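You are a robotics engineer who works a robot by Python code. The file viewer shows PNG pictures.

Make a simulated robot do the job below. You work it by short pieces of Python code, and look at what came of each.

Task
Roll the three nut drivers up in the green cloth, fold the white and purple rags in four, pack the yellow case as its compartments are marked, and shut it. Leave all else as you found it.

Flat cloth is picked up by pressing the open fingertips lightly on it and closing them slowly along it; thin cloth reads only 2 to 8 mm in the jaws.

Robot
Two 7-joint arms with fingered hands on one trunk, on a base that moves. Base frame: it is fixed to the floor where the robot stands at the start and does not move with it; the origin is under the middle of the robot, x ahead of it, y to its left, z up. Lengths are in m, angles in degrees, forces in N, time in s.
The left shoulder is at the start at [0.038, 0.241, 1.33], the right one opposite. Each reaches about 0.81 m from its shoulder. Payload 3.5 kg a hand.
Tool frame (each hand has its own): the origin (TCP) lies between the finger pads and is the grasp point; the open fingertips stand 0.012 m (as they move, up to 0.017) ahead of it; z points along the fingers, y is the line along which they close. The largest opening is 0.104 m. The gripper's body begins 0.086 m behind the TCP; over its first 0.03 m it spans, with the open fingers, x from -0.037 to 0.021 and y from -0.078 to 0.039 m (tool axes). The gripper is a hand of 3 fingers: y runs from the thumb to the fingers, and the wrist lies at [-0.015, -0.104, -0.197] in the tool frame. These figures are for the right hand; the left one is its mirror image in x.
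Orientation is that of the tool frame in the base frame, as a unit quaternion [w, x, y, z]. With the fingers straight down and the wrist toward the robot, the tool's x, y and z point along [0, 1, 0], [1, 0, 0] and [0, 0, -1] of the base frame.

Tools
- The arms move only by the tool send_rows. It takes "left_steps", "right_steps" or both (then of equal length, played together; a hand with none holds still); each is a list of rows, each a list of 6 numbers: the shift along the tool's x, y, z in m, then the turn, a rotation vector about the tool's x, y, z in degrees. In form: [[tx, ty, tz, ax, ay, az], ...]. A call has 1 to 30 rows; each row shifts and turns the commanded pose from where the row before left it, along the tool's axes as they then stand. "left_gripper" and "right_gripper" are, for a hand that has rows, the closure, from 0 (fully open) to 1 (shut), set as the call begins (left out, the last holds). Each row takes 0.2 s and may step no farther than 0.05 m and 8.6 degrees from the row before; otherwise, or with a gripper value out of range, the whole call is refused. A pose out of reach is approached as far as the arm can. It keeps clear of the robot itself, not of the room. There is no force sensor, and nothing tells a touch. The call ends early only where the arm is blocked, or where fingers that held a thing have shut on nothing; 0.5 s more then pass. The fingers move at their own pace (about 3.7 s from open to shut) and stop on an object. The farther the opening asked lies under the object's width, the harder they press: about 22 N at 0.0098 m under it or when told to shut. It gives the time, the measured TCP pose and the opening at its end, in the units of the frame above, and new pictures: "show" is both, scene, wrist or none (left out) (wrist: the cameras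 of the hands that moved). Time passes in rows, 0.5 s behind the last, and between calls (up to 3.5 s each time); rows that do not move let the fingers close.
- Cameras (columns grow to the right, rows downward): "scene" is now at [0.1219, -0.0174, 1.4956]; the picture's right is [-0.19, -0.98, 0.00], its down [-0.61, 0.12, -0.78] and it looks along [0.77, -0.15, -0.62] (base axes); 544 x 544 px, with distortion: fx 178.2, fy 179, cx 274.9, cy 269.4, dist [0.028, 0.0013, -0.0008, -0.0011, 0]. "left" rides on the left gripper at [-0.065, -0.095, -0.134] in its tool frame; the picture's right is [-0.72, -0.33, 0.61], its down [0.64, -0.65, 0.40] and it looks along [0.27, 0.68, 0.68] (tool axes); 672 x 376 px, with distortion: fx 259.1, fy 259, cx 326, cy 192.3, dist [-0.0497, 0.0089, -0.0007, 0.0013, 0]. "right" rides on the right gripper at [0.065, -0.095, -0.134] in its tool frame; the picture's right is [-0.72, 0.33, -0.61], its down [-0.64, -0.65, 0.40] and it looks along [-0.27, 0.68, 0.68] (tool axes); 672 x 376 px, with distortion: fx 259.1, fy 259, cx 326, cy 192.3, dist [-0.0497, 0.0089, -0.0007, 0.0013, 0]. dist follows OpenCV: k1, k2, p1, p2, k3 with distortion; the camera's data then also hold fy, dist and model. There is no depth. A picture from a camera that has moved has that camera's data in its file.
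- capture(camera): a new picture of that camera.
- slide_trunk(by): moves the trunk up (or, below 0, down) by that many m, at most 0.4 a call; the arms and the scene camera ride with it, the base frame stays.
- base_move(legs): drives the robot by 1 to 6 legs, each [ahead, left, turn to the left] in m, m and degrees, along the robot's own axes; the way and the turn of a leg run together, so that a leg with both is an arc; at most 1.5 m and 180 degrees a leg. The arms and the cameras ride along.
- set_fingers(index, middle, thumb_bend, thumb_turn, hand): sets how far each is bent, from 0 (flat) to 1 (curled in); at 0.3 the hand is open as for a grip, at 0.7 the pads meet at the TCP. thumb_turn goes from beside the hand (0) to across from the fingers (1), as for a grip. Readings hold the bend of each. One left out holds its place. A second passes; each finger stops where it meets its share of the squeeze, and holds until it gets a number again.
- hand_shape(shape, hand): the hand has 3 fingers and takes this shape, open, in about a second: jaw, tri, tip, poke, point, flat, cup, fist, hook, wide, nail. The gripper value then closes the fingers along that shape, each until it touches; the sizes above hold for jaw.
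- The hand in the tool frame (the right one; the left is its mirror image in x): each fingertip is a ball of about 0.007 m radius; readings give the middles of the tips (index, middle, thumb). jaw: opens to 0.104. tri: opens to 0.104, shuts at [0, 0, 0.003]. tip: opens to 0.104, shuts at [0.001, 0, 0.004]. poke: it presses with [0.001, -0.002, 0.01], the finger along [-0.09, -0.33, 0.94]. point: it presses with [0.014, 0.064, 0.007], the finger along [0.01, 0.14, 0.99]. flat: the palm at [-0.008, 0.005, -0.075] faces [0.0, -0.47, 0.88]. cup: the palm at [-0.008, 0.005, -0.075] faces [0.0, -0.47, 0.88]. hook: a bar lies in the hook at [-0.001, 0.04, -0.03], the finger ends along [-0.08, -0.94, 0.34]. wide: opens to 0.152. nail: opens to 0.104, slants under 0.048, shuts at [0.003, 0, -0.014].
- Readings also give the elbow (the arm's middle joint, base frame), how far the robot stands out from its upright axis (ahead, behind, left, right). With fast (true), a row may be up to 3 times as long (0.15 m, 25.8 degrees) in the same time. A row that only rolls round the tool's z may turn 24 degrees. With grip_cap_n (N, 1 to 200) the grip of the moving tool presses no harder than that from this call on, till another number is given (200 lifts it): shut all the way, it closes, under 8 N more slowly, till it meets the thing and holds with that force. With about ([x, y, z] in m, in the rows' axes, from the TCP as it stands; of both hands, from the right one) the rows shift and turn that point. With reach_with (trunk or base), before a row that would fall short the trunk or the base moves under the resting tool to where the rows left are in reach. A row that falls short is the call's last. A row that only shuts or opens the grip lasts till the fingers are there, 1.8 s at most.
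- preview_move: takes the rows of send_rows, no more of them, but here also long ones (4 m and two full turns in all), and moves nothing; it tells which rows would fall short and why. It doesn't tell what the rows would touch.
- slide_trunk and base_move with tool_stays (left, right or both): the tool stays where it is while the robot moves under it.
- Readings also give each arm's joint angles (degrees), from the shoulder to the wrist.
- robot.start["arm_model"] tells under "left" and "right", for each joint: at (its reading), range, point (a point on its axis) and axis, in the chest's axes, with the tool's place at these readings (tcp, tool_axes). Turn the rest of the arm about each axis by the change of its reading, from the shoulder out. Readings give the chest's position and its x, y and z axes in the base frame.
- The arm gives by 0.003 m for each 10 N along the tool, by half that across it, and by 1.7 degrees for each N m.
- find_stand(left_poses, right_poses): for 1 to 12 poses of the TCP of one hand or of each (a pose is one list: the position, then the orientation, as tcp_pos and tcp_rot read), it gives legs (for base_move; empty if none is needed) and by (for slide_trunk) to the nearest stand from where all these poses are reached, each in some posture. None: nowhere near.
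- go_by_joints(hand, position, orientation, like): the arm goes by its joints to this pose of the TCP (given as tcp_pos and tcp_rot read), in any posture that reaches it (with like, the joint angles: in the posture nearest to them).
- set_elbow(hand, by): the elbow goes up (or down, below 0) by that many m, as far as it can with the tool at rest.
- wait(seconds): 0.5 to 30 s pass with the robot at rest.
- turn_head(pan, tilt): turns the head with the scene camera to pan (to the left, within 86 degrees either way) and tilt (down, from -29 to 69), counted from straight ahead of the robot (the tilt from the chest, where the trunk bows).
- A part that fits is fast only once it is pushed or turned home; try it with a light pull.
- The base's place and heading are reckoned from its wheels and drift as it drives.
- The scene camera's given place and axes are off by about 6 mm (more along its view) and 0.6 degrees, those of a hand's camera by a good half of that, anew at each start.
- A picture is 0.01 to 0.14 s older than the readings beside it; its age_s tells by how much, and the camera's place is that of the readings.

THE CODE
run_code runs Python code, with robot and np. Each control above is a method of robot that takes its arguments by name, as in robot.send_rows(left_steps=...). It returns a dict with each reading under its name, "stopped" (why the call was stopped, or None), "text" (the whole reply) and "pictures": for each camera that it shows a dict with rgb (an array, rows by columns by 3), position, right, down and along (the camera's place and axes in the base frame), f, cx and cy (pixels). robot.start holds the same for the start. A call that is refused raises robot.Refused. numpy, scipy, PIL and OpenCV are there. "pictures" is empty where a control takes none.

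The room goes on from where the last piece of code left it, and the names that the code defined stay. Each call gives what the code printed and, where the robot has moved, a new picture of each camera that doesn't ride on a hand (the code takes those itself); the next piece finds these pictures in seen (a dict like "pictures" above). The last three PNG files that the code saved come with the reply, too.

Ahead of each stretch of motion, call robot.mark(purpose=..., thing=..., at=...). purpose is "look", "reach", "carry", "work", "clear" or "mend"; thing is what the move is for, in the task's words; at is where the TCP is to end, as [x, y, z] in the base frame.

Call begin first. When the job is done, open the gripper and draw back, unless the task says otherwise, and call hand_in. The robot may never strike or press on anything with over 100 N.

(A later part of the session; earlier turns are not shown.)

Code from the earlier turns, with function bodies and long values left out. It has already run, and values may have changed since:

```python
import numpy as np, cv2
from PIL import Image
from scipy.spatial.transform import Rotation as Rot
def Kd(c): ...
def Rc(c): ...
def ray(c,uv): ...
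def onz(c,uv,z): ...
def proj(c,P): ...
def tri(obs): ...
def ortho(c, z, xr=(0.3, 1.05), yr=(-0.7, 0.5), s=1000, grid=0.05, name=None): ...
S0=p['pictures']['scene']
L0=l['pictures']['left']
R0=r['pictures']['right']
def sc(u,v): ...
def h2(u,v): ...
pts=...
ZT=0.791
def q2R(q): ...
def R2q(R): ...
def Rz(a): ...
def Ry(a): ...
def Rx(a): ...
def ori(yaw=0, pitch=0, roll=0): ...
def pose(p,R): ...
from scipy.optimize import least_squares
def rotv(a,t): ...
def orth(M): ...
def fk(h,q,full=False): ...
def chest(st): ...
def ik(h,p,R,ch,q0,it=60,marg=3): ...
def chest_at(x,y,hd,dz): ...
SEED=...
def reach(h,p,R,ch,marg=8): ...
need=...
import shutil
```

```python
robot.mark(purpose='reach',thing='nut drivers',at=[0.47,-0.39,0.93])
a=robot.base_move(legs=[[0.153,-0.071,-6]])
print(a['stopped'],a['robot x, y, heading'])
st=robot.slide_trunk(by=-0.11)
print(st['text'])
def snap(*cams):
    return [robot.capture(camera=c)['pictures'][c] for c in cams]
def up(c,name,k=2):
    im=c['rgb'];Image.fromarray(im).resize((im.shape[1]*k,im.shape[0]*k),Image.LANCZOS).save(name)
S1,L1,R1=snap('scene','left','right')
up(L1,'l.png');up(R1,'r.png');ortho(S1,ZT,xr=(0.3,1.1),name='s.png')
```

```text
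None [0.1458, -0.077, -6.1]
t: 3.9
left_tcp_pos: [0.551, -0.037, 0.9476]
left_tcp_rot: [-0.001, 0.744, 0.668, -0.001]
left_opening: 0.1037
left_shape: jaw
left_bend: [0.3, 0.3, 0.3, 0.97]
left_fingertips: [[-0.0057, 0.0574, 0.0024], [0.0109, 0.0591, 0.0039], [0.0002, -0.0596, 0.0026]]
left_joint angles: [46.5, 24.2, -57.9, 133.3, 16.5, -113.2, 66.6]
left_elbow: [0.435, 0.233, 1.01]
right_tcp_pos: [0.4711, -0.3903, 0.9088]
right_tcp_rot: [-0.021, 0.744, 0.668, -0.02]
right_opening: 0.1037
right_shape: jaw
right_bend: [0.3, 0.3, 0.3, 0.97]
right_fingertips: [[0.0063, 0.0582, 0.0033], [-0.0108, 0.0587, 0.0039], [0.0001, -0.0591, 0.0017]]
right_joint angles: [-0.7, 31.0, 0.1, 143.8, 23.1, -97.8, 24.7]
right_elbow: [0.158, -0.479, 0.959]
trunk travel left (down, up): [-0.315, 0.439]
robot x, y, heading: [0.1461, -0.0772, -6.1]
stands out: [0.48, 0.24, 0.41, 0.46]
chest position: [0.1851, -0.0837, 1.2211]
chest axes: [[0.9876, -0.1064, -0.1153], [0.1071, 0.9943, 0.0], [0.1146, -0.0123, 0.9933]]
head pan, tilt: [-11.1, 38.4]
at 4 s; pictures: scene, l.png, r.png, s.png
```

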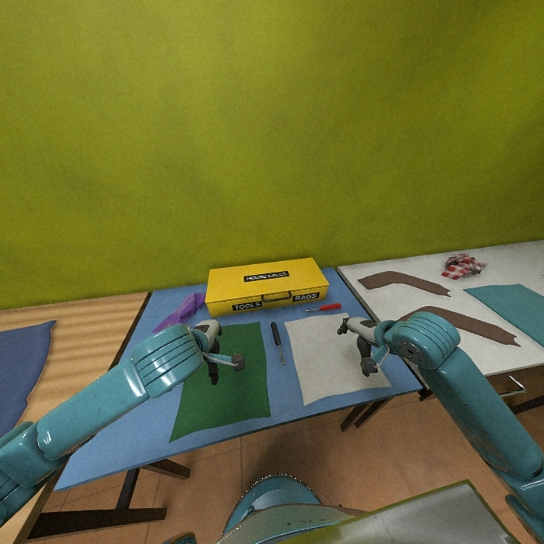

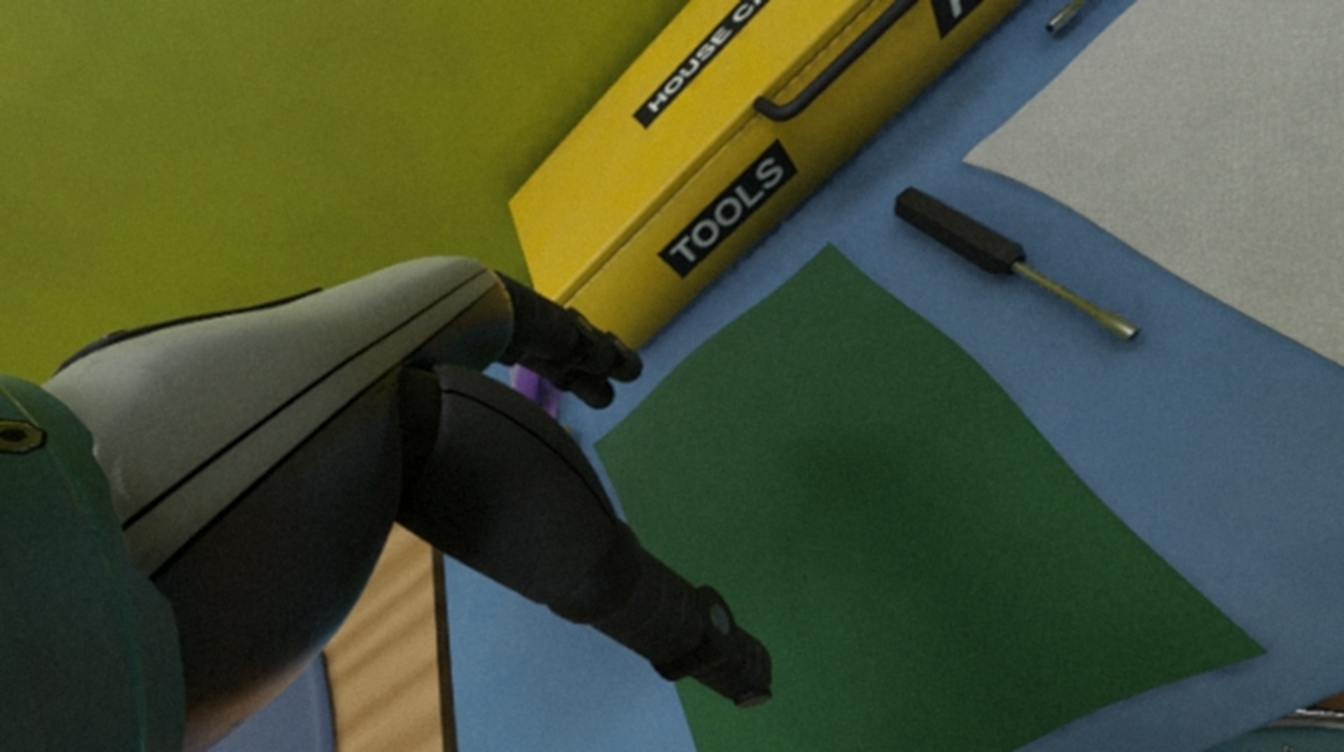

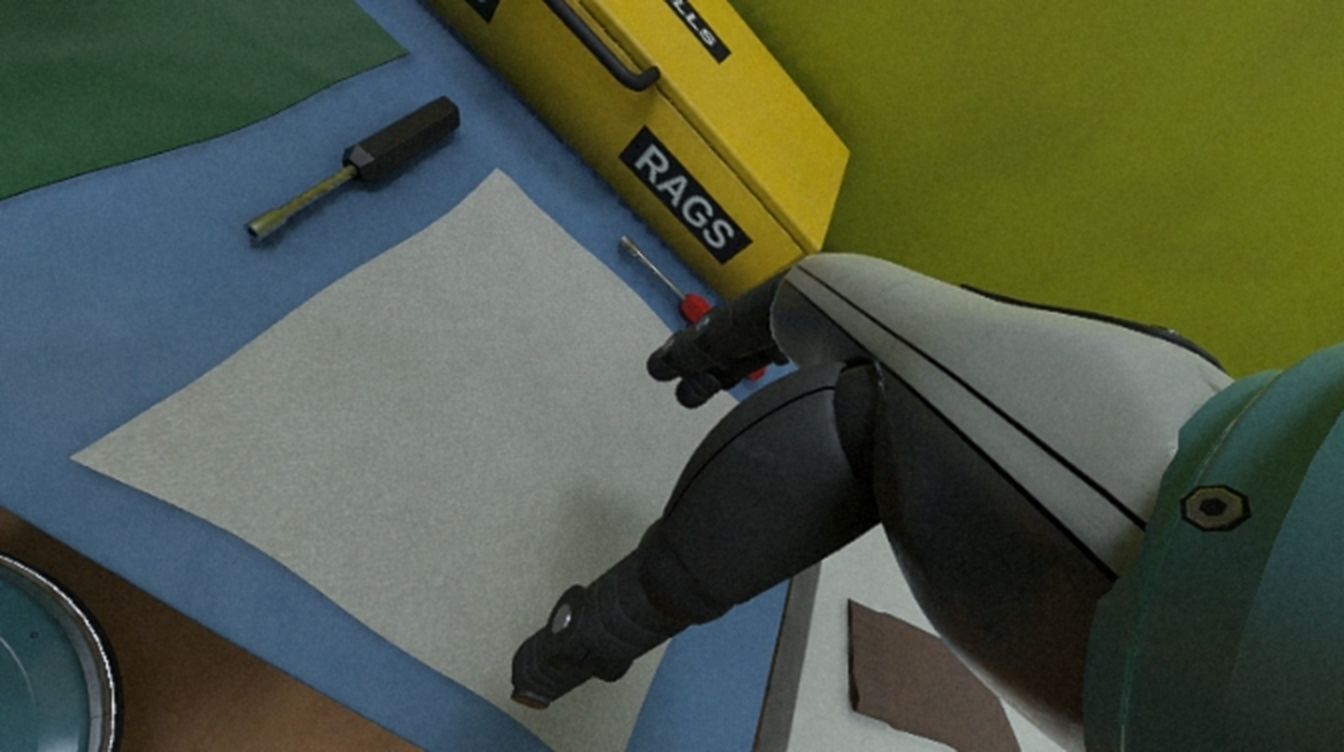

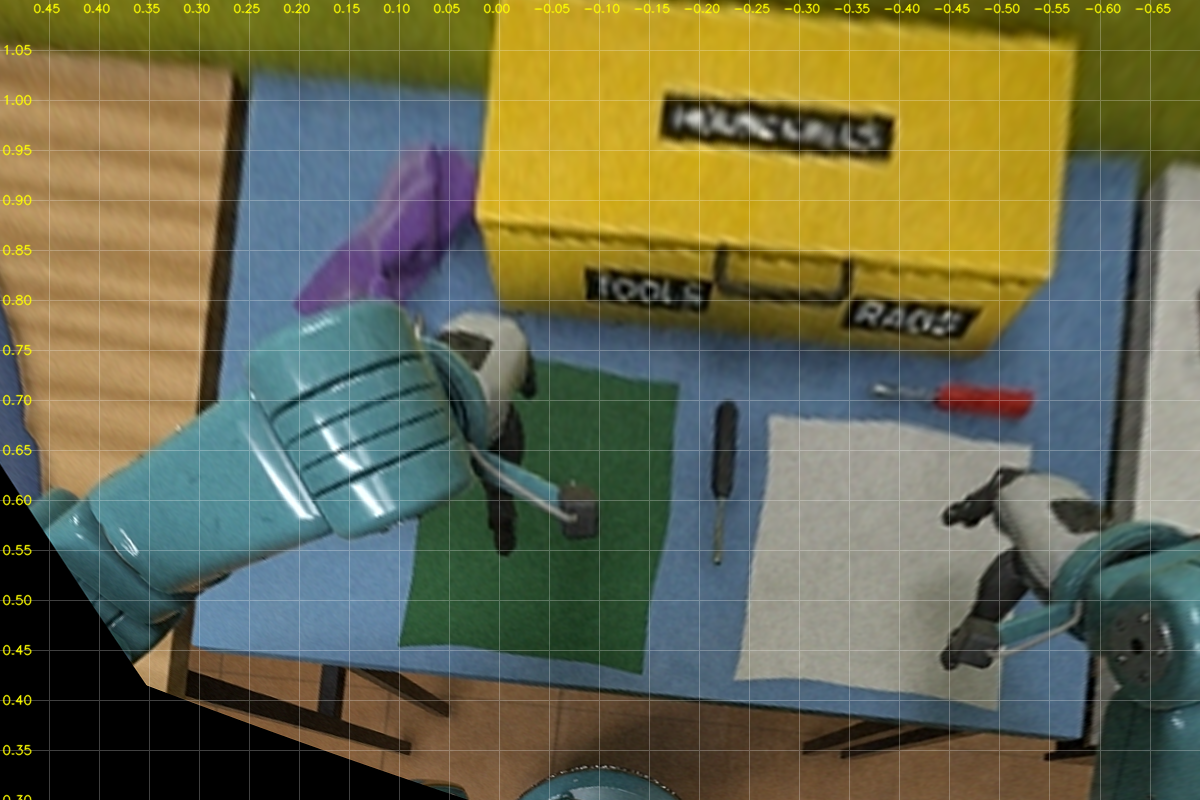

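```python
Image.fromarray(S1['rgb'][250:450,150:400]).resize((1250,1000),Image.LANCZOS).save('s.png')
CAL={k:np.zeros(6) for k in('scene','left','right')}
def corr(c,d,drift=None):
    R=Rc(c);Rn=R@Rot.from_rotvec(d[3:]).as_matrix();pn=np.array(c['position'])+R@d[:3]
    if drift is not None:
        Z=Rot.from_rotvec([0,0,drift[2]]).as_matrix();Rn=Z@Rn;pn=Z@pn+np.array([drift[0],drift[1],0])
    o=dict(c);o.update(position=pn,right=Rn[:,0],down=Rn[:,1],along=Rn[:,2]);return o
VIEWS={'S0':(S0,'scene',0),'L0':(L0,'left',0),'R0':(R0,'right',0),'S1':(S1,'scene',1),'L1':(L1,'left',1),'R1':(R1,'right',1)}
OBS=[]
nm={'g near left':'gNL','g near right':'gNR','g far right':'gFR','g far left':'gFL','w near left':'wNL','w far left':'wFL','black tip':'bt','case top FL':'cT','case bottom FL':'cB'}
for k,(a,b,c) in pts.items():
    OBS+=[('S0',nm[k],sc(*a)),('L0',nm[k],h2(*b)),('R0',nm[k],h2(*c))]
for v,d in {'L1':dict(gFR=(829,243),gFL=(594,444),gNR=(1268,653),wFL=(962,160),bt=(1134,334),rt=(1050,29),tTL=(657,255),tTR=(778,139),tBR=(797,170),tBL=(682,278),hBL=(645,129),hTL=(632,116)),
 'R1':dict(gFR=(410,53),wFL=(498,168),wNL=(69,459),bt=(251,232),rt=(623,240),tBR=(490,23),hBR=(721,64),hTR=(732,54),rTL=(643,124),rBL=(618,156)),
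 'L0':dict(tTL=(775,148),tTR=(875,64),tBR=(885,89),tBL=(789,170),hBL=(770,54),hTL=(758,43)),
 'R0':dict(tTL=(544,110),tBL=(528,132),tTR=(618,194),tBR=(602,212),hBL=(633,110),hTL=(647,104),hBR=(743,239),hTR=(751,231),rTL=(694,281),rBL=(676,297))}.items():
    OBS+=[(v,k,h2(*uv)) for k,uv in d.items()]
```

```text
at 4 s; pictures: s.png
```

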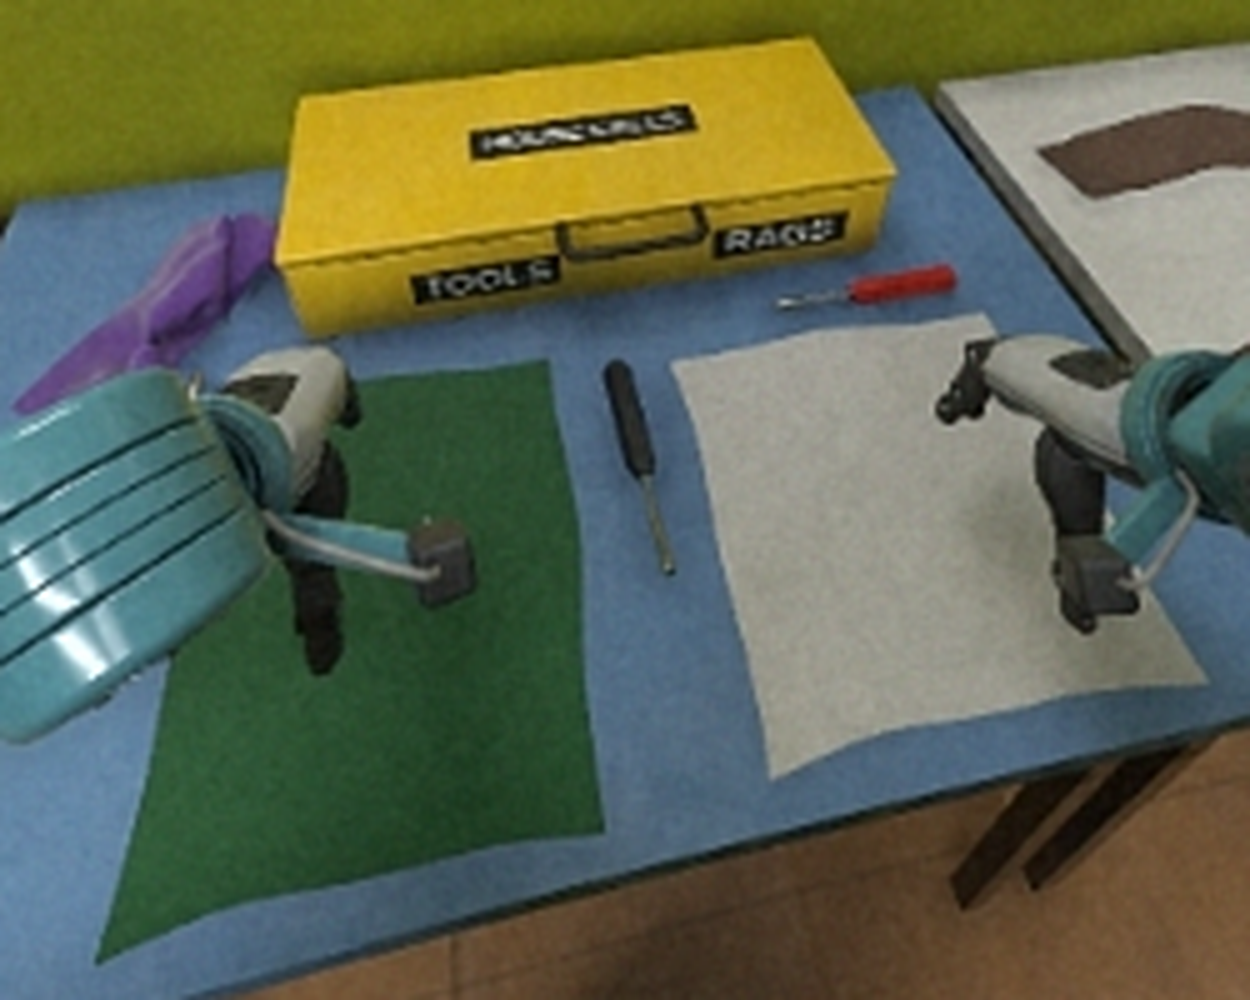

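```python
def sc1(u,v): return ((u+.5)/5-.5+150,(v+.5)/5-.5+250)
OBS+=[('S1',k,sc1(*uv)) for k,uv in dict(gNL=(94,968),gNR=(606,832),gFR=(550,359),wFL=(669,361),wNL=(772,782),wNR=(1211,684),wFR=(984,312),bt=(669,572),rt=(777,304),cT=(274,261),cB=(308,341),cTR=(897,172),cRR=(811,37),cRL=(299,98),hBL=(472,160),hBR=(697,129)).items()]
OBS+=[('S0',k,sc(*uv)) for k,uv in dict(wNR=(1053,619),wFR=(914,359),cTR=(849,241),cRR=(788,135),cRL=(380,156)).items()]
OBS+=[('L1','cRL',h2(508,204)),('L0','cRL',h2(642,114)),('R0','cRL',h2(597,2)),('R1','cRR',h2(850,152)),('R0','wNR',h2(666,688))]
FLAT=['gNL','gNR','gFR','gFL','wFL','wNL','wNR','wFR']
def bundle(nst):
    names=sorted({k for v,k,uv in OBS if sum(o[1]==k for o in OBS)>1 or k in FLAT})
    P0=[]
    for k in names:
        ob=[(VIEWS[v][0],uv) for v,kk,uv in OBS if kk==k]
        P0.append(tri(ob)[0] if len(ob)>1 else onz(*ob[0],0.792))
    def un(x):
        cal={c:x[6*i:6*i+6] for i,c in enumerate(('scene','left','right'))}
        dr=list(x[18:18+3*(nst-1)].reshape(-1,3))+[np.zeros(3)]
        return cal,dr,x[18+3*(nst-1)],dict(zip(names,x[19+3*(nst-1):].reshape(-1,3)))
    def res(x):
        cal,dr,zt,P=un(x);cs={v:corr(c,cal[n],dr[s]) for v,(c,n,s) in VIEWS.items()}
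        r=[(proj(cs[v],P[k])[0]-uv)/0.6 for v,k,uv in OBS if k in P]
        r+=[cal['scene']/np.array([.004,.004,.007,.007,.007,.007])]+[cal[h]/np.array([.002,.002,.004,.004,.004,.004]) for h in('left','right')]
        r+=[d/np.array([.005,.005,.008]) for d in dr]
        r+=[np.array([(P[k][2]-zt)/0.0005 for k in FLAT if k in P])]
        return np.concatenate(r)
    x0=np.r_[np.zeros(18+3*(nst-1)),0.792,np.ravel(P0)]
    s=least_squares(res,x0,loss='soft_l1',x_scale=0.01)
    cov=np.linalg.inv(s.jac.T@s.jac)
    cal,dr,zt,P=un(s.x);print('rms',np.sqrt(np.mean(s.fun**2)),'zt',zt,'+-',np.sqrt(cov[18+3*(nst-1),18+3*(nst-1)]))
    return cal,dr,zt,P
np.set_printoptions(precision=4,suppress=True,linewidth=160)
CAL,DR,zt,PT=bundle(2)
print(CAL,DR)
for k,v in PT.items():print(k,v)
ZT=zt
def cc(v): c,n,s=VIEWS[v];return corr(c,CAL[n],DR[s])
a=ortho(cc('L0'),ZT+0.011,xr=(0.58,0.82),yr=(0.02,0.18),s=3000,grid=0.02);b=ortho(cc('R0'),ZT+0.011,xr=(0.58,0.82),yr=(0.02,0.18),s=3000,grid=0.02)
Image.fromarray(np.hstack([a,b])).save('l.png')
a=ortho(cc('L1'),ZT+0.011,xr=(0.5,0.74),yr=(-0.3,-0.14),s=3000,grid=0.02);b=ortho(cc('R1'),ZT+0.011,xr=(0.5,0.74),yr=(-0.3,-0.14),s=3000,grid=0.02)
Image.fromarray(np.hstack([a,b])).save('r.png')
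a=ortho(cc('S1'),ZT+0.011,xr=(0.64,0.78),yr=(-0.56,-0.34),s=3000,grid=0.02);b=ortho(cc('R1'),ZT+0.011,xr=(0.64,0.78),yr=(-0.56,-0.34),s=3000,grid=0.02)
Image.fromarray(np.hstack([a,b])).save('s.png')
```

```text
rms 0.4400086130287717 zt 0.785284260101177 +- 0.0030759329926559427
{'scene': array([-0.0012, -0.0014, -0.0056,  0.0059,  0.0033,  0.0081]), 'left': array([ 0.001 ,  0.0008,  0.0004, -0.0017, -0.0017,  0.0012]), 'right': array([ 0.0005, -0.0006,  0.0015, -0.0001,  0.006 , -0.0027])} [array([-0.0027, -0.0008, -0.001 ]), array([0., 0., 0.])]
bt [ 0.5375 -0.2154  0.7935]
cB [0.8017 0.0001 0.7894]
cRL [ 1.007  -0.0178  0.8822]
cRR [ 0.9448 -0.5118  0.8845]
cT [0.8008 0.0036 0.8817]
cTR [ 0.7185 -0.4674  0.9121]
gFL [0.7581 0.0677 0.7853]
gFR [ 0.7258 -0.181   0.7852]
gNL [0.4581 0.1084 0.7853]
gNR [ 0.428  -0.1399  0.7855]
hBL [ 0.8675 -0.1529  0.8847]
hBR [ 0.8485 -0.3514  0.8838]
hTL [ 0.9025 -0.1574  0.8857]
hTR [ 0.8746 -0.3551  0.8865]
rBL [ 0.7553 -0.3324  0.8168]
rTL [ 0.7588 -0.3317  0.8482]
rt [ 0.7141 -0.3733  0.7905]
tBL [ 0.7886 -0.087   0.8141]
tBR [ 0.7761 -0.2055  0.8141]
tTL [ 0.7911 -0.0873  0.8461]
tTR [ 0.7733 -0.2046  0.8485]
wFL [ 0.6925 -0.2724  0.7851]
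wFR [ 0.6596 -0.5402  0.7853]
wNL [ 0.422  -0.2342  0.7852]
wNR [ 0.3887 -0.5019  0.7853]
at 4 s; pictures: l.png, r.png, s.png
```

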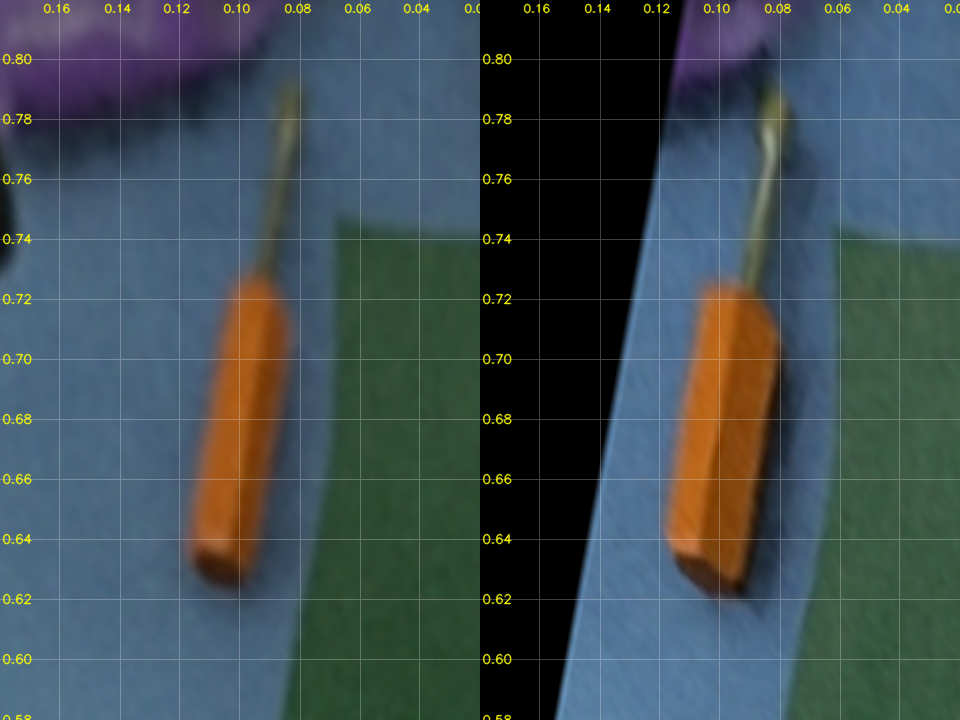

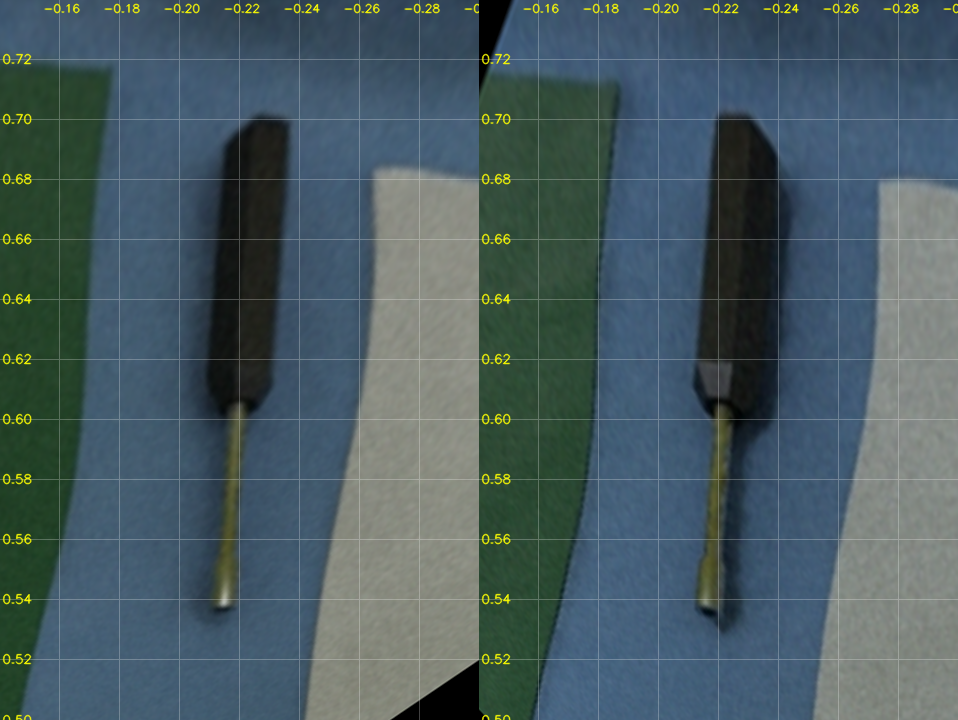

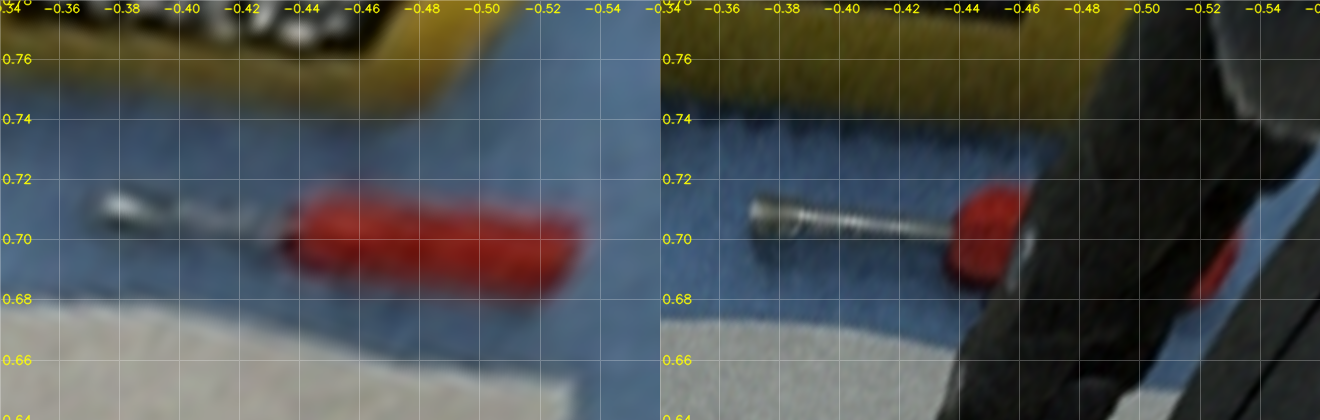

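```python
from scipy.interpolate import PchipInterpolator
CMD={}
def sync(s,hands=('left','right')):
    for h in hands: CMD[h]=(np.array(s[h+'_tcp_pos'],float),q2R(s[h+'_tcp_rot']))
sync(st)
def dense(h,wps,v=0.035,w=7.5,start=None):
    # wps: (pos,R[,speed m per row]); smooth path through them, in units of rows
    p0,R0_=start or CMD[h]
    P=[p0];Rs=[R0_];T=[0]
    for wp in wps:
        p_=np.array(wp[0],float);R_=Rs[-1] if wp[1] is None else wp[1];vv=wp[2] if len(wp)>2 else v
        d=max(np.linalg.norm(p_-P[-1])/vv,np.degrees(Rot.from_matrix(Rs[-1].T@R_).magnitude())/w,0.05)
        P.append(p_);Rs.append(R_);T.append(T[-1]+d)
    T=np.array(T);f=PchipInterpolator(T,np.array(P))
    def at(t):
        t=min(max(t,0),T[-1]);i=min(np.searchsorted(T,t,side='right')-1,len(T)-2);a=(t-T[i])/(T[i+1]-T[i])
        return f(t),Rs[i]@Rot.from_rotvec(a*Rot.from_matrix(Rs[i].T@Rs[i+1]).as_rotvec()).as_matrix()
    return at,T[-1]
def torows(h,poses):
    p_,R_=CMD[h];rows=[]
    for q,S in poses:
        rows.append([float(x) for x in np.r_[R_.T@(q-p_),np.degrees(Rot.from_matrix(R_.T@S).as_rotvec())]]);p_,R_=q,S
    return rows
def plan(left=None,right=None,v=0.035,w=7.5,n=None,hold=0,pre=0):
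    D={h:dense(h,x,v,w) for h,x in(('left',left),('right',right)) if x is not None}
    N=n or int(np.ceil(max(d[1] for d in D.values())))
    while True:
        PS={h:[CMD[h]]*pre+[d[0](d[1]*(i+1)/N) for i in range(N)]+[d[0](d[1])]*hold for h,d in D.items()}
        RW={h:torows(h,x) for h,x in PS.items()}
        if all(np.linalg.norm(r[:3])<0.049 and np.linalg.norm(r[3:])<8.5 for x in RW.values() for r in x):return PS,RW
        N+=1
def prev(left=None,right=None,**k):
    PS,RW=plan(left,right,**k);o=robot.preview_move(**{h+'_steps':r[:30] for h,r in RW.items()});print(len(list(RW.values())[0]),'rows:',o['text'])
def rep(s,hands=('left','right')):
    print('t',s['t'],'stopped:',s['stopped'],'chest',s['chest position'])
    for h in hands:
        e=np.array(s[h+'_tcp_pos'])-CMD[h][0];er=np.degrees(Rot.from_matrix(q2R(s[h+'_tcp_rot'])@CMD[h][1].T).as_rotvec())
        print(h,s[h+'_tcp_pos'],'err mm',(e*1000).round(1),'deg',er.round(1),'open',s[h+'_opening'],'q',s[h+'_joint angles'])
def tips(s,h): return np.array(s[h+'_tcp_pos'])+np.array(s[h+'_fingertips'])@q2R(s[h+'_tcp_rot']).T
def G(o): return float(np.clip(1-o/0.104,0,1))
def play(PS,lo=None,ro=None,cap=None,quiet=False,**kw):
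    global st
    N=len(list(PS.values())[0])
    for i in range(0,N,30):
        a={h+'_steps':torows(h,x[i:i+30]) for h,x in PS.items()}
        if lo is not None:a['left_gripper']=G(lo)
        if ro is not None:a['right_gripper']=G(ro)
        if cap is not None:a['grip_cap_n']=cap
        st=robot.send_rows(**a,**kw)
        for h,x in PS.items():CMD[h]=x[i:i+30][-1]
        if st['stopped']:
            rep(st,PS.keys());print(st['text'][:600]);sync(st,PS.keys());raise RuntimeError('stopped')
    if not quiet:rep(st,PS.keys())
    return st
def go(left=None,right=None,lo=None,ro=None,cap=None,quiet=False,**k):
    return play(plan(left,right,**k)[0],lo,ro,cap,quiet)
def grip(lo=None,ro=None,cap=None,n=1,quiet=False):
    return play({h:[CMD[h]]*n for h,o in(('left',lo),('right',ro)) if o is not None},lo,ro,cap,quiet)
def cam(n):
    c=robot.capture(camera=n)['pictures'][n];o=corr(c,CAL[n]);o['raw']=c;return o
print('case TR',onz(cc('S1'),sc1(897,172),0.882),onz(cc('S0'),sc(849,241),0.882),onz(cc('R1'),h2(820,252),0.882))
prev(left=[((0.688,0.098,0.865),ori(-98.5))],right=[((0.62,-0.46,0.89),ori(-5.3,8)),((0.68,-0.484,0.86),ori(-5.3,12))])
```

```text
case TR [ 0.7454 -0.4895  0.882 ] [ 0.7495 -0.491   0.882 ] [ 0.7452 -0.4903  0.882 ]
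13 rows: every row is in reach
left fingertips at the last pose, as now bent (base frame): [[0.674, 0.042, 0.862], [0.69, 0.039, 0.861], [0.697, 0.157, 0.863]]
right fingertips at the last pose, as now bent (base frame): [[0.738, -0.483, 0.869], [0.737, -0.5, 0.868], [0.623, -0.478, 0.845]]
at 4 s; pictures: scene
```

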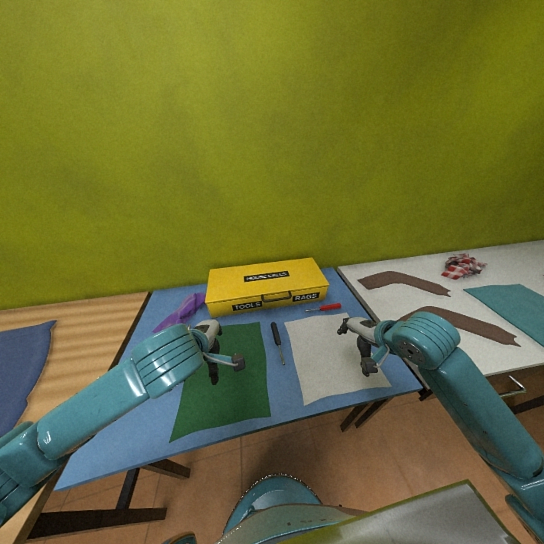

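```python
robot.mark(purpose='reach',thing='orange and red nut drivers',at=[0.698,-0.484,0.80])
go(left=[((0.688,0.098,0.855),ori(-98.5))],right=[((0.61,-0.46,0.885),ori(-5.3,8)),((0.678,-0.484,0.85),ori(-5.3,12))],lo=0.04,ro=0.04)
print(st['left_fingertips'],st['right_fingertips'],st['left_bend'])
S2,L2,R2=cam('scene'),cam('left'),cam('right')
up(L2,'l.png');up(R2,'r.png')
Image.fromarray(S2['rgb'][230:430,130:400]).resize((1350,1000),Image.LANCZOS).save('s.png')
```

```text
t 7.0 stopped: None chest [0.1851, -0.0835, 1.2211]
left [0.6882, 0.0985, 0.8556] err mm [0.2 0.5 0.6] deg [-0.2  0.   0.1] open 0.0398 q [58.6, 37.8, -52.7, 66.2, 95.0, -78.2, -77.5]
right [0.678, -0.4832, 0.85] err mm [0.  0.8 0. ] deg [ 0.  -0.   0.3] open 0.0404 q [21.4, 27.9, -4.7, 94.3, 24.7, -57.4, 6.0]
[[-0.006, 0.0277, 0.0039], [0.0109, 0.0276, 0.005], [0.0, -0.0284, 0.0034]] [[0.006, 0.0274, 0.0042], [-0.0113, 0.0275, 0.0039], [0.0005, -0.028, 0.0037]] [0.55, 0.55, 0.54, 1.0]
at 7 s; pictures: scene, l.png, r.png, s.png
```

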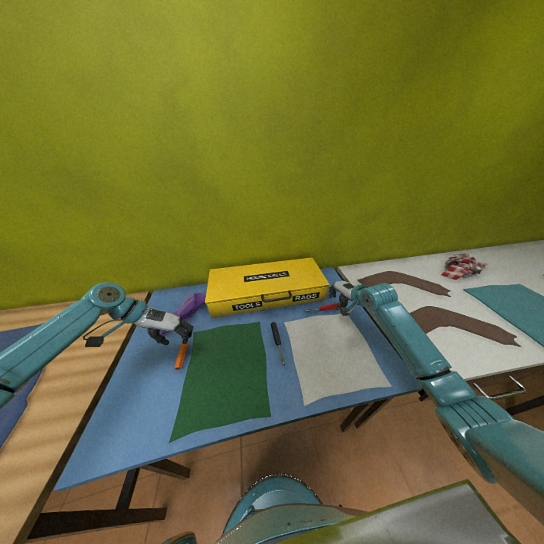

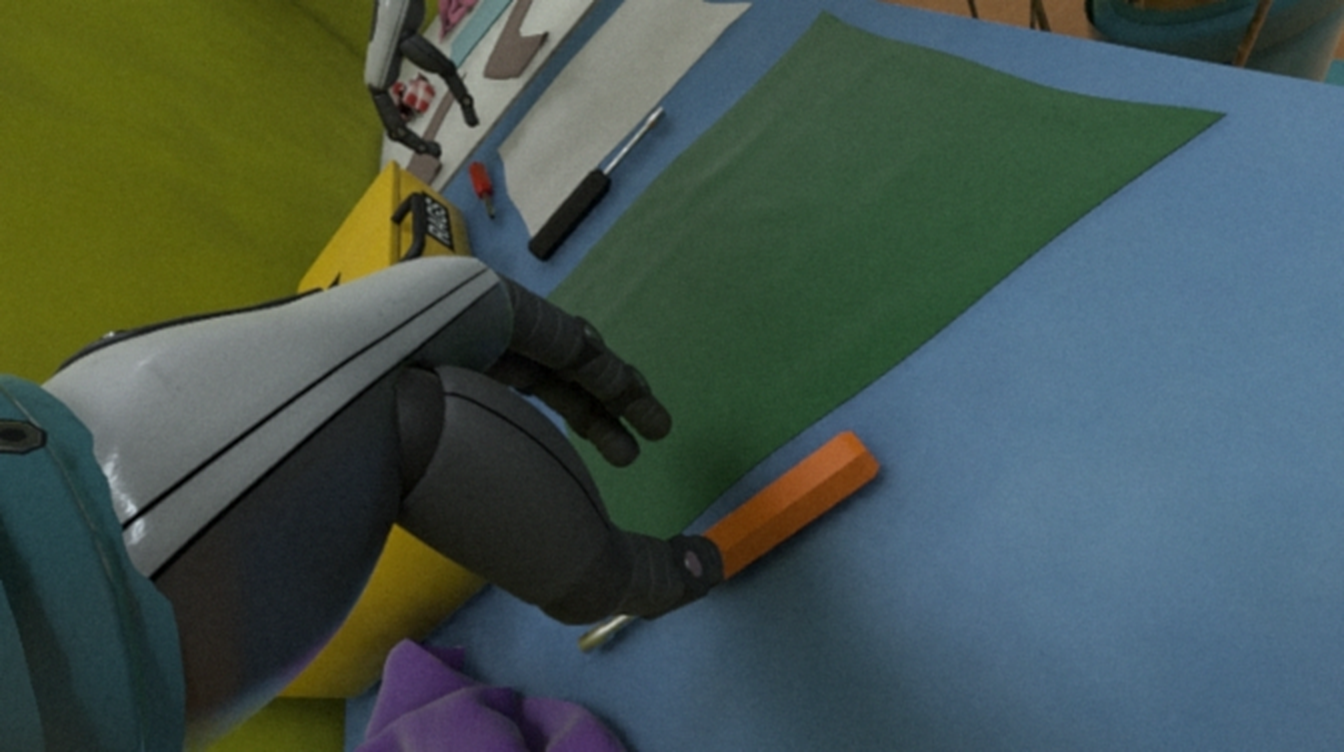

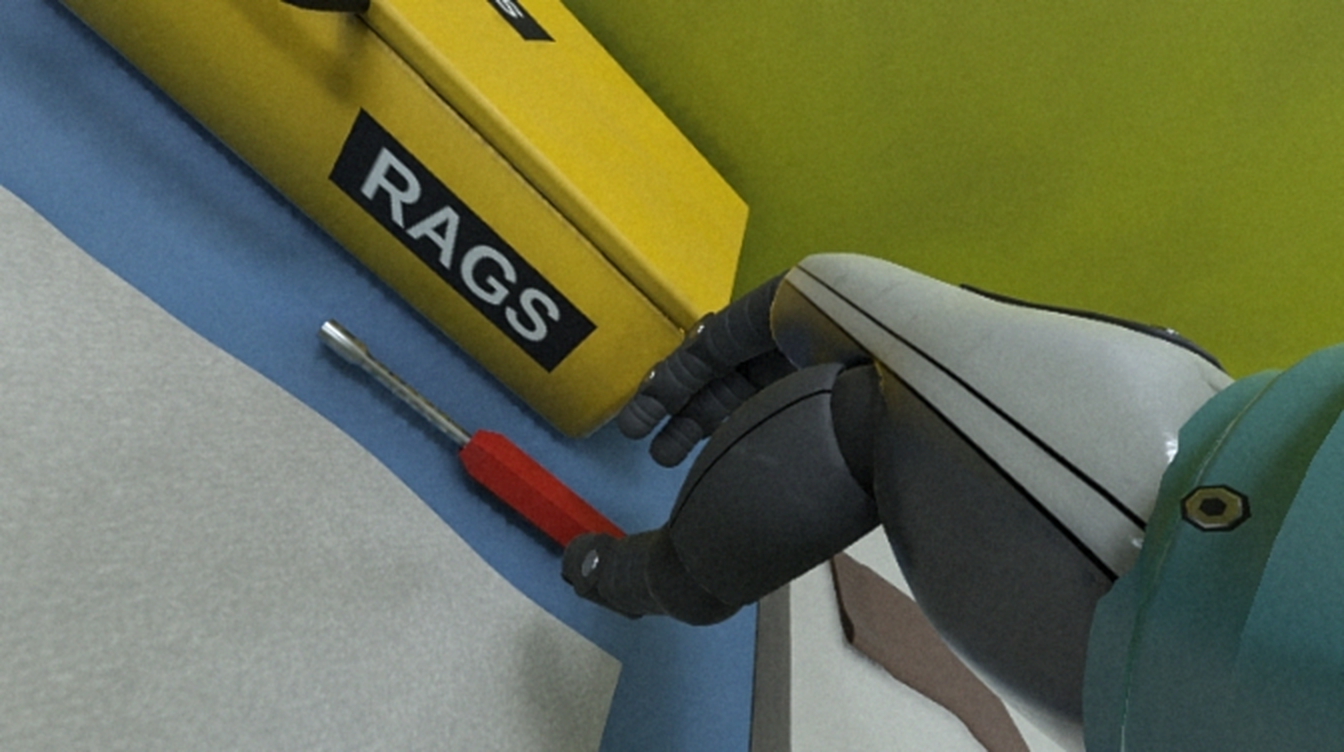

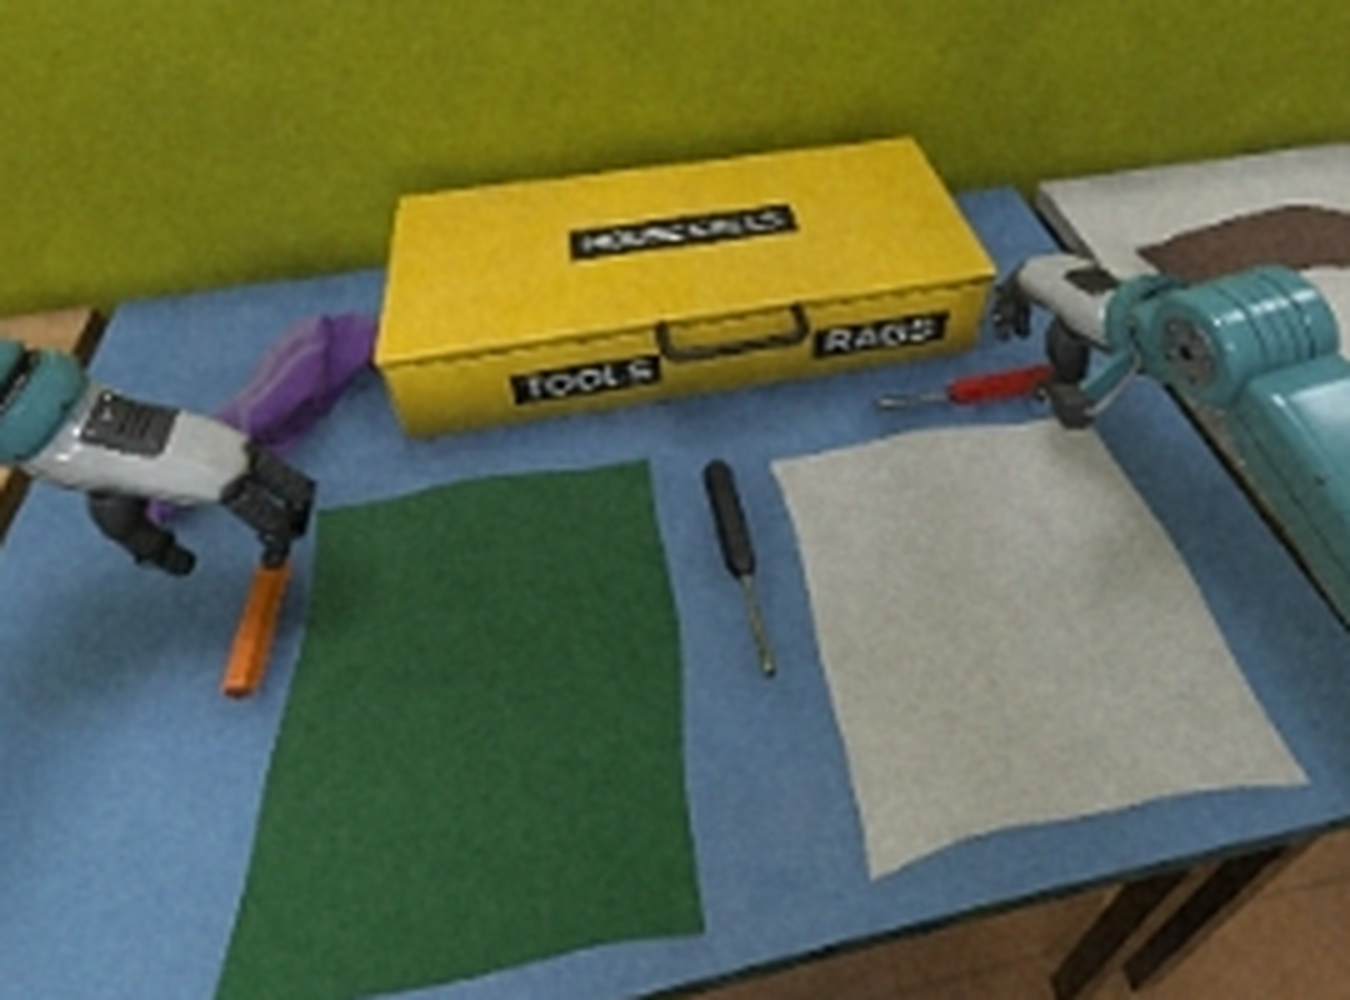

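```python
VIEWS['L2']=(L2['raw'],'left',1);VIEWS['R2']=(R2['raw'],'right',1)
for v,d in {'L2':dict(gNL=(1227,114),gNR=(826,10),wNL=(753,3),wFR=(498,149),bt=(661,110),rt=(492,216),ot=(585,647),cTR=(392,159)),
 'R2':dict(rt=(326,326),rTL=(360,107),rBL=(329,178),wFR=(623,661),cRR=(749,208),hBR=(526,40),hTR=(555,41),rBR=(550,373),rTR=(598,327)),
 'R1':dict(rBR=(723,265),rTR=(753,239),cTR=(820,252)),'L0':dict(ot=(687,286)),'R0':dict(ot=(402,28))}.items():
    OBS+=[(v,k,h2(*uv)) for k,uv in d.items()]
KNOWN=[('L2',tips(st,'left')[0],h2(652,422)),('L2',tips(st,'left')[1],h2(620,447)),('R2',tips(st,'right')[0],h2(635,420)),('R2',tips(st,'right')[1],h2(667,448)),
('L2',tips(st,'right')[2],h2(472,120)),('L2',tips(st,'right')[0],h2(434,151))]
for v,P,uv in KNOWN: print(v,proj(cc(v),P)[0],np.array(uv))
CAL,DR,zt,PT=bundle(2)
print(CAL,DR)
for k,v in PT.items():print(k,v,[ (vv,(proj(cc(vv),v)[0]-uv).round(1).tolist()) for vv,kk,uv in OBS if kk==k and np.linalg.norm(proj(cc(vv),v)[0]-uv)>1.2])
for v,P,uv in KNOWN: print(v,proj(cc(v),P)[0],np.array(uv))
```

```text
L2 [329.0179 209.4754] [325.75 210.75]
L2 [314.0513 223.7904] [309.75 223.25]
R2 [318.9711 211.8165] [317.25 209.75]
R2 [335.6628 225.6999] [333.25 223.75]
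L2 [237.0925  60.8704] [235.75  59.75]
L2 [219.0108  76.4278] [216.75  75.25]
rms 0.52215748073271 zt 0.7833071032791646 +- 0.001938283865305482
{'scene': array([-0.0017, -0.0022, -0.0042,  0.0043,  0.0047,  0.0085]), 'left': array([ 0.0005,  0.0002,  0.002 , -0.0026,  0.0017,  0.0007]), 'right': array([ 0.0008, -0.001 ,  0.0028, -0.0019,  0.006 , -0.0041])} [array([-0.0023,  0.0004, -0.0021]), array([0., 0., 0.])]
bt [ 0.5386 -0.216   0.7922] []
cB [ 0.8034 -0.0003  0.787 ] []
cRL [ 1.009  -0.0183  0.8796] []
cRR [ 0.9446 -0.5124  0.8835] []
cT [0.8029 0.0034 0.8794] []
cTR [ 0.7449 -0.4902  0.8819] []
gFL [0.7593 0.0674 0.7833] []
gFR [ 0.7272 -0.1816  0.7832] []
gNL [0.4601 0.1093 0.7827] []
gNR [ 0.4286 -0.1402  0.7839] []
hBL [ 0.8695 -0.1534  0.8826] []
hBR [ 0.846  -0.3512  0.8835] []
hTL [ 0.9045 -0.1579  0.8835] []
hTR [ 0.8778 -0.3563  0.8845] []
ot [0.7927 0.0806 0.7907] []
rBL [ 0.7615 -0.3339  0.8114] []
rBR [ 0.7462 -0.4526  0.813 ] []
rTL [ 0.7625 -0.3327  0.8456] []
rTR [ 0.7559 -0.4546  0.8423] []
rt [ 0.7131 -0.3724  0.7921] []
tBL [ 0.7904 -0.0874  0.8119] []
tBR [ 0.7776 -0.2061  0.8122] []
tTL [ 0.7929 -0.0877  0.844 ] []
tTR [ 0.775  -0.2052  0.8466] []
wFL [ 0.6939 -0.2733  0.7832] []
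wFR [ 0.6604 -0.5413  0.7834] []
wNL [ 0.4229 -0.2347  0.7834] []
wNR [ 0.3893 -0.5031  0.7833] []
L2 [328.9211 210.1615] [325.75 210.75]
L2 [313.802  224.5651] [309.75 223.25]
R2 [318.4727 211.981 ] [317.25 209.75]
R2 [335.2668 225.9609] [333.25 223.75]
L2 [236.1616  60.2921] [235.75  59.75]
L2 [217.978  75.886] [216.75  75.25]
at 7 s; pictures: none, as the robot has not moved
```

```python
ZT=0.783
a=ortho(cc('L2'),ZT+0.0095,xr=(0.6,0.82),yr=(0.03,0.16),s=3000,grid=0.02)
b=ortho(cc('L0'),ZT+0.0095,xr=(0.6,0.82),yr=(0.03,0.16),s=3000,grid=0.02)
c=ortho(S2,ZT+0.0095,xr=(0.6,0.82),yr=(0.03,0.16),s=3000,grid=0.02)
Image.fromarray(np.hstack([a,b,c])).save('l.png')
a=ortho(cc('R2'),ZT+0.0095,xr=(0.64,0.78),yr=(-0.56,-0.34),s=3000,grid=0.02);b=ortho(cc('S1'),ZT+0.0095,xr=(0.64,0.78),yr=(-0.56,-0.34),s=3000,grid=0.02)
Image.fromarray(np.hstack([a,b])).save('r.png')
# the right hand as seen from the side by the left camera, in the plane of its fingers
c=cc('L2');pR,RR=CMD['right']
Y,Z=np.meshgrid(np.linspace(-0.1,0.1,600),np.linspace(-0.12,0.04,480))
uv=proj(c,pR+np.c_[np.full(Y.size,0.006),Y.ravel(),Z.ravel()]@RR.T).astype(np.float32)
o=cv2.remap(np.ascontiguousarray(c['rgb']),uv[:,0].reshape(Y.shape),uv[:,1].reshape(Y.shape),cv2.INTER_CUBIC)
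for k in range(0,600,60):cv2.line(o,(k,0),(k,480),(255,255,255),1);cv2.line(o,(0,k),(600,k),(255,255,255),1)
Image.fromarray(o).save('s.png')
```

```text
at 7 s; pictures: l.png, r.png, s.png
```

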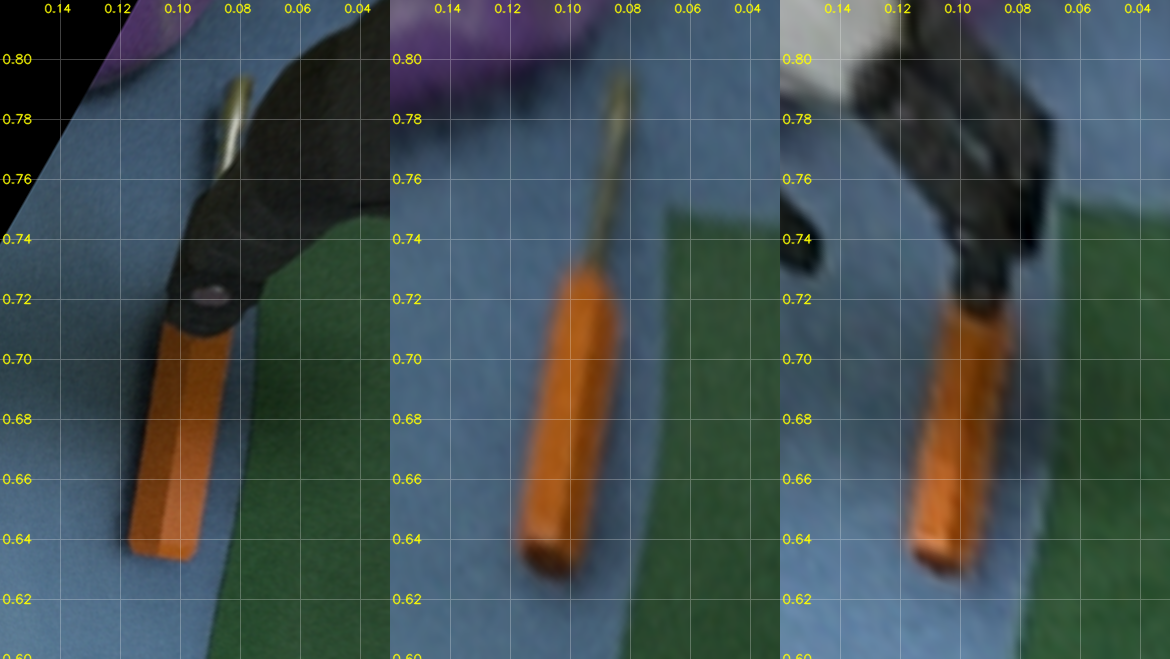

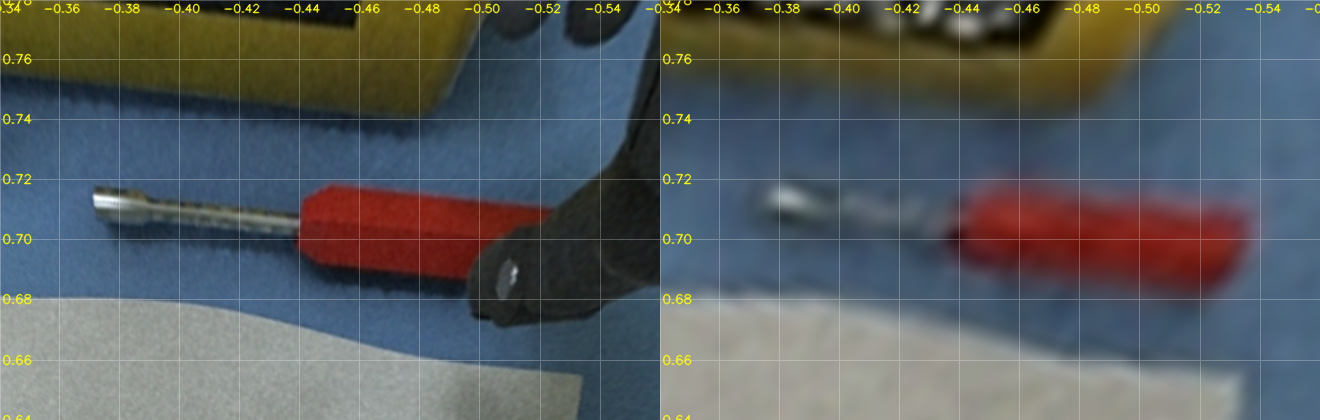

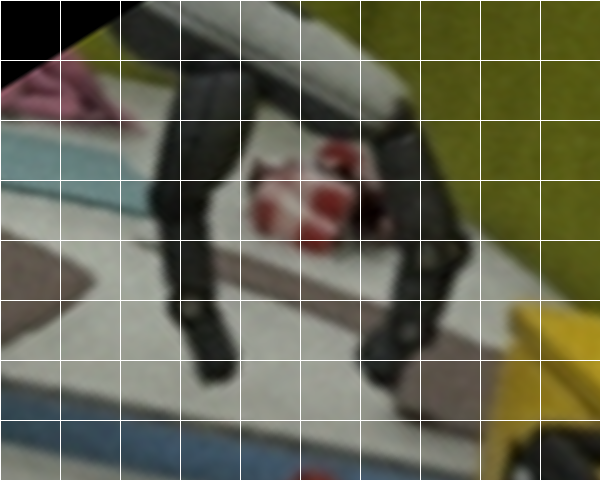

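```python
go(left=[((0.687,0.0972,0.812),ori(-99.2),0.02),((0.687,0.0972,0.797),None,0.006)],right=[((0.699,-0.488,0.818),ori(-6,15),0.02),((0.700,-0.488,0.801),None,0.006)],lo=0.034,ro=0.034)
print(tips(st,'left'),tips(st,'right'))
grip(lo=0,ro=0,cap=14,n=3)
print(tips(st,'left'),tips(st,'right'))
L3,R3=cam('left'),cam('right');up(L3,'l.png');up(R3,'r.png')
```

```text
t 8.3 stopped: None chest [0.1854, -0.0838, 1.221]
left [0.6873, 0.0975, 0.7968] err mm [ 0.3  0.3 -0.2] deg [-0.1  0.   0.4] open 0.0341 q [55.4, 33.0, -53.0, 56.3, 93.5, -74.8, -86.0]
right [0.6999, -0.4868, 0.8] err mm [-0.1  1.2 -1. ] deg [0.  0.1 0.1] open 0.0345 q [22.6, 24.3, -6.5, 81.9, 22.8, -44.1, 3.2]
[[0.6782 0.0744 0.7922]
 [0.6941 0.0716 0.7926]
 [0.6905 0.122  0.7939]] [[ 0.7247 -0.4828  0.8028]
 [ 0.722  -0.5007  0.8033]
 [ 0.6775 -0.4847  0.7911]]
t 10.2 stopped: None chest [0.1851, -0.0837, 1.2211]
left [0.6873, 0.0973, 0.7976] err mm [0.3 0.1 0.6] deg [-0.1  0.   0.4] open 0.0152 q [55.4, 33.0, -53.0, 56.4, 93.5, -74.8, -85.9]
right [0.6998, -0.487, 0.8014] err mm [-0.2  1.   0.4] deg [0.  0.1 0.1] open 0.016 q [22.6, 24.4, -6.4, 82.1, 22.8, -44.2, 3.3]
[[0.6788 0.0823 0.7934]
 [0.6959 0.0802 0.794 ]
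 [0.6893 0.1116 0.7946]] [[ 0.7142 -0.4829  0.8006]
 [ 0.7132 -0.4998  0.8023]
 [ 0.6875 -0.4853  0.7962]]
at 10 s; pictures: scene, l.png, r.png
```

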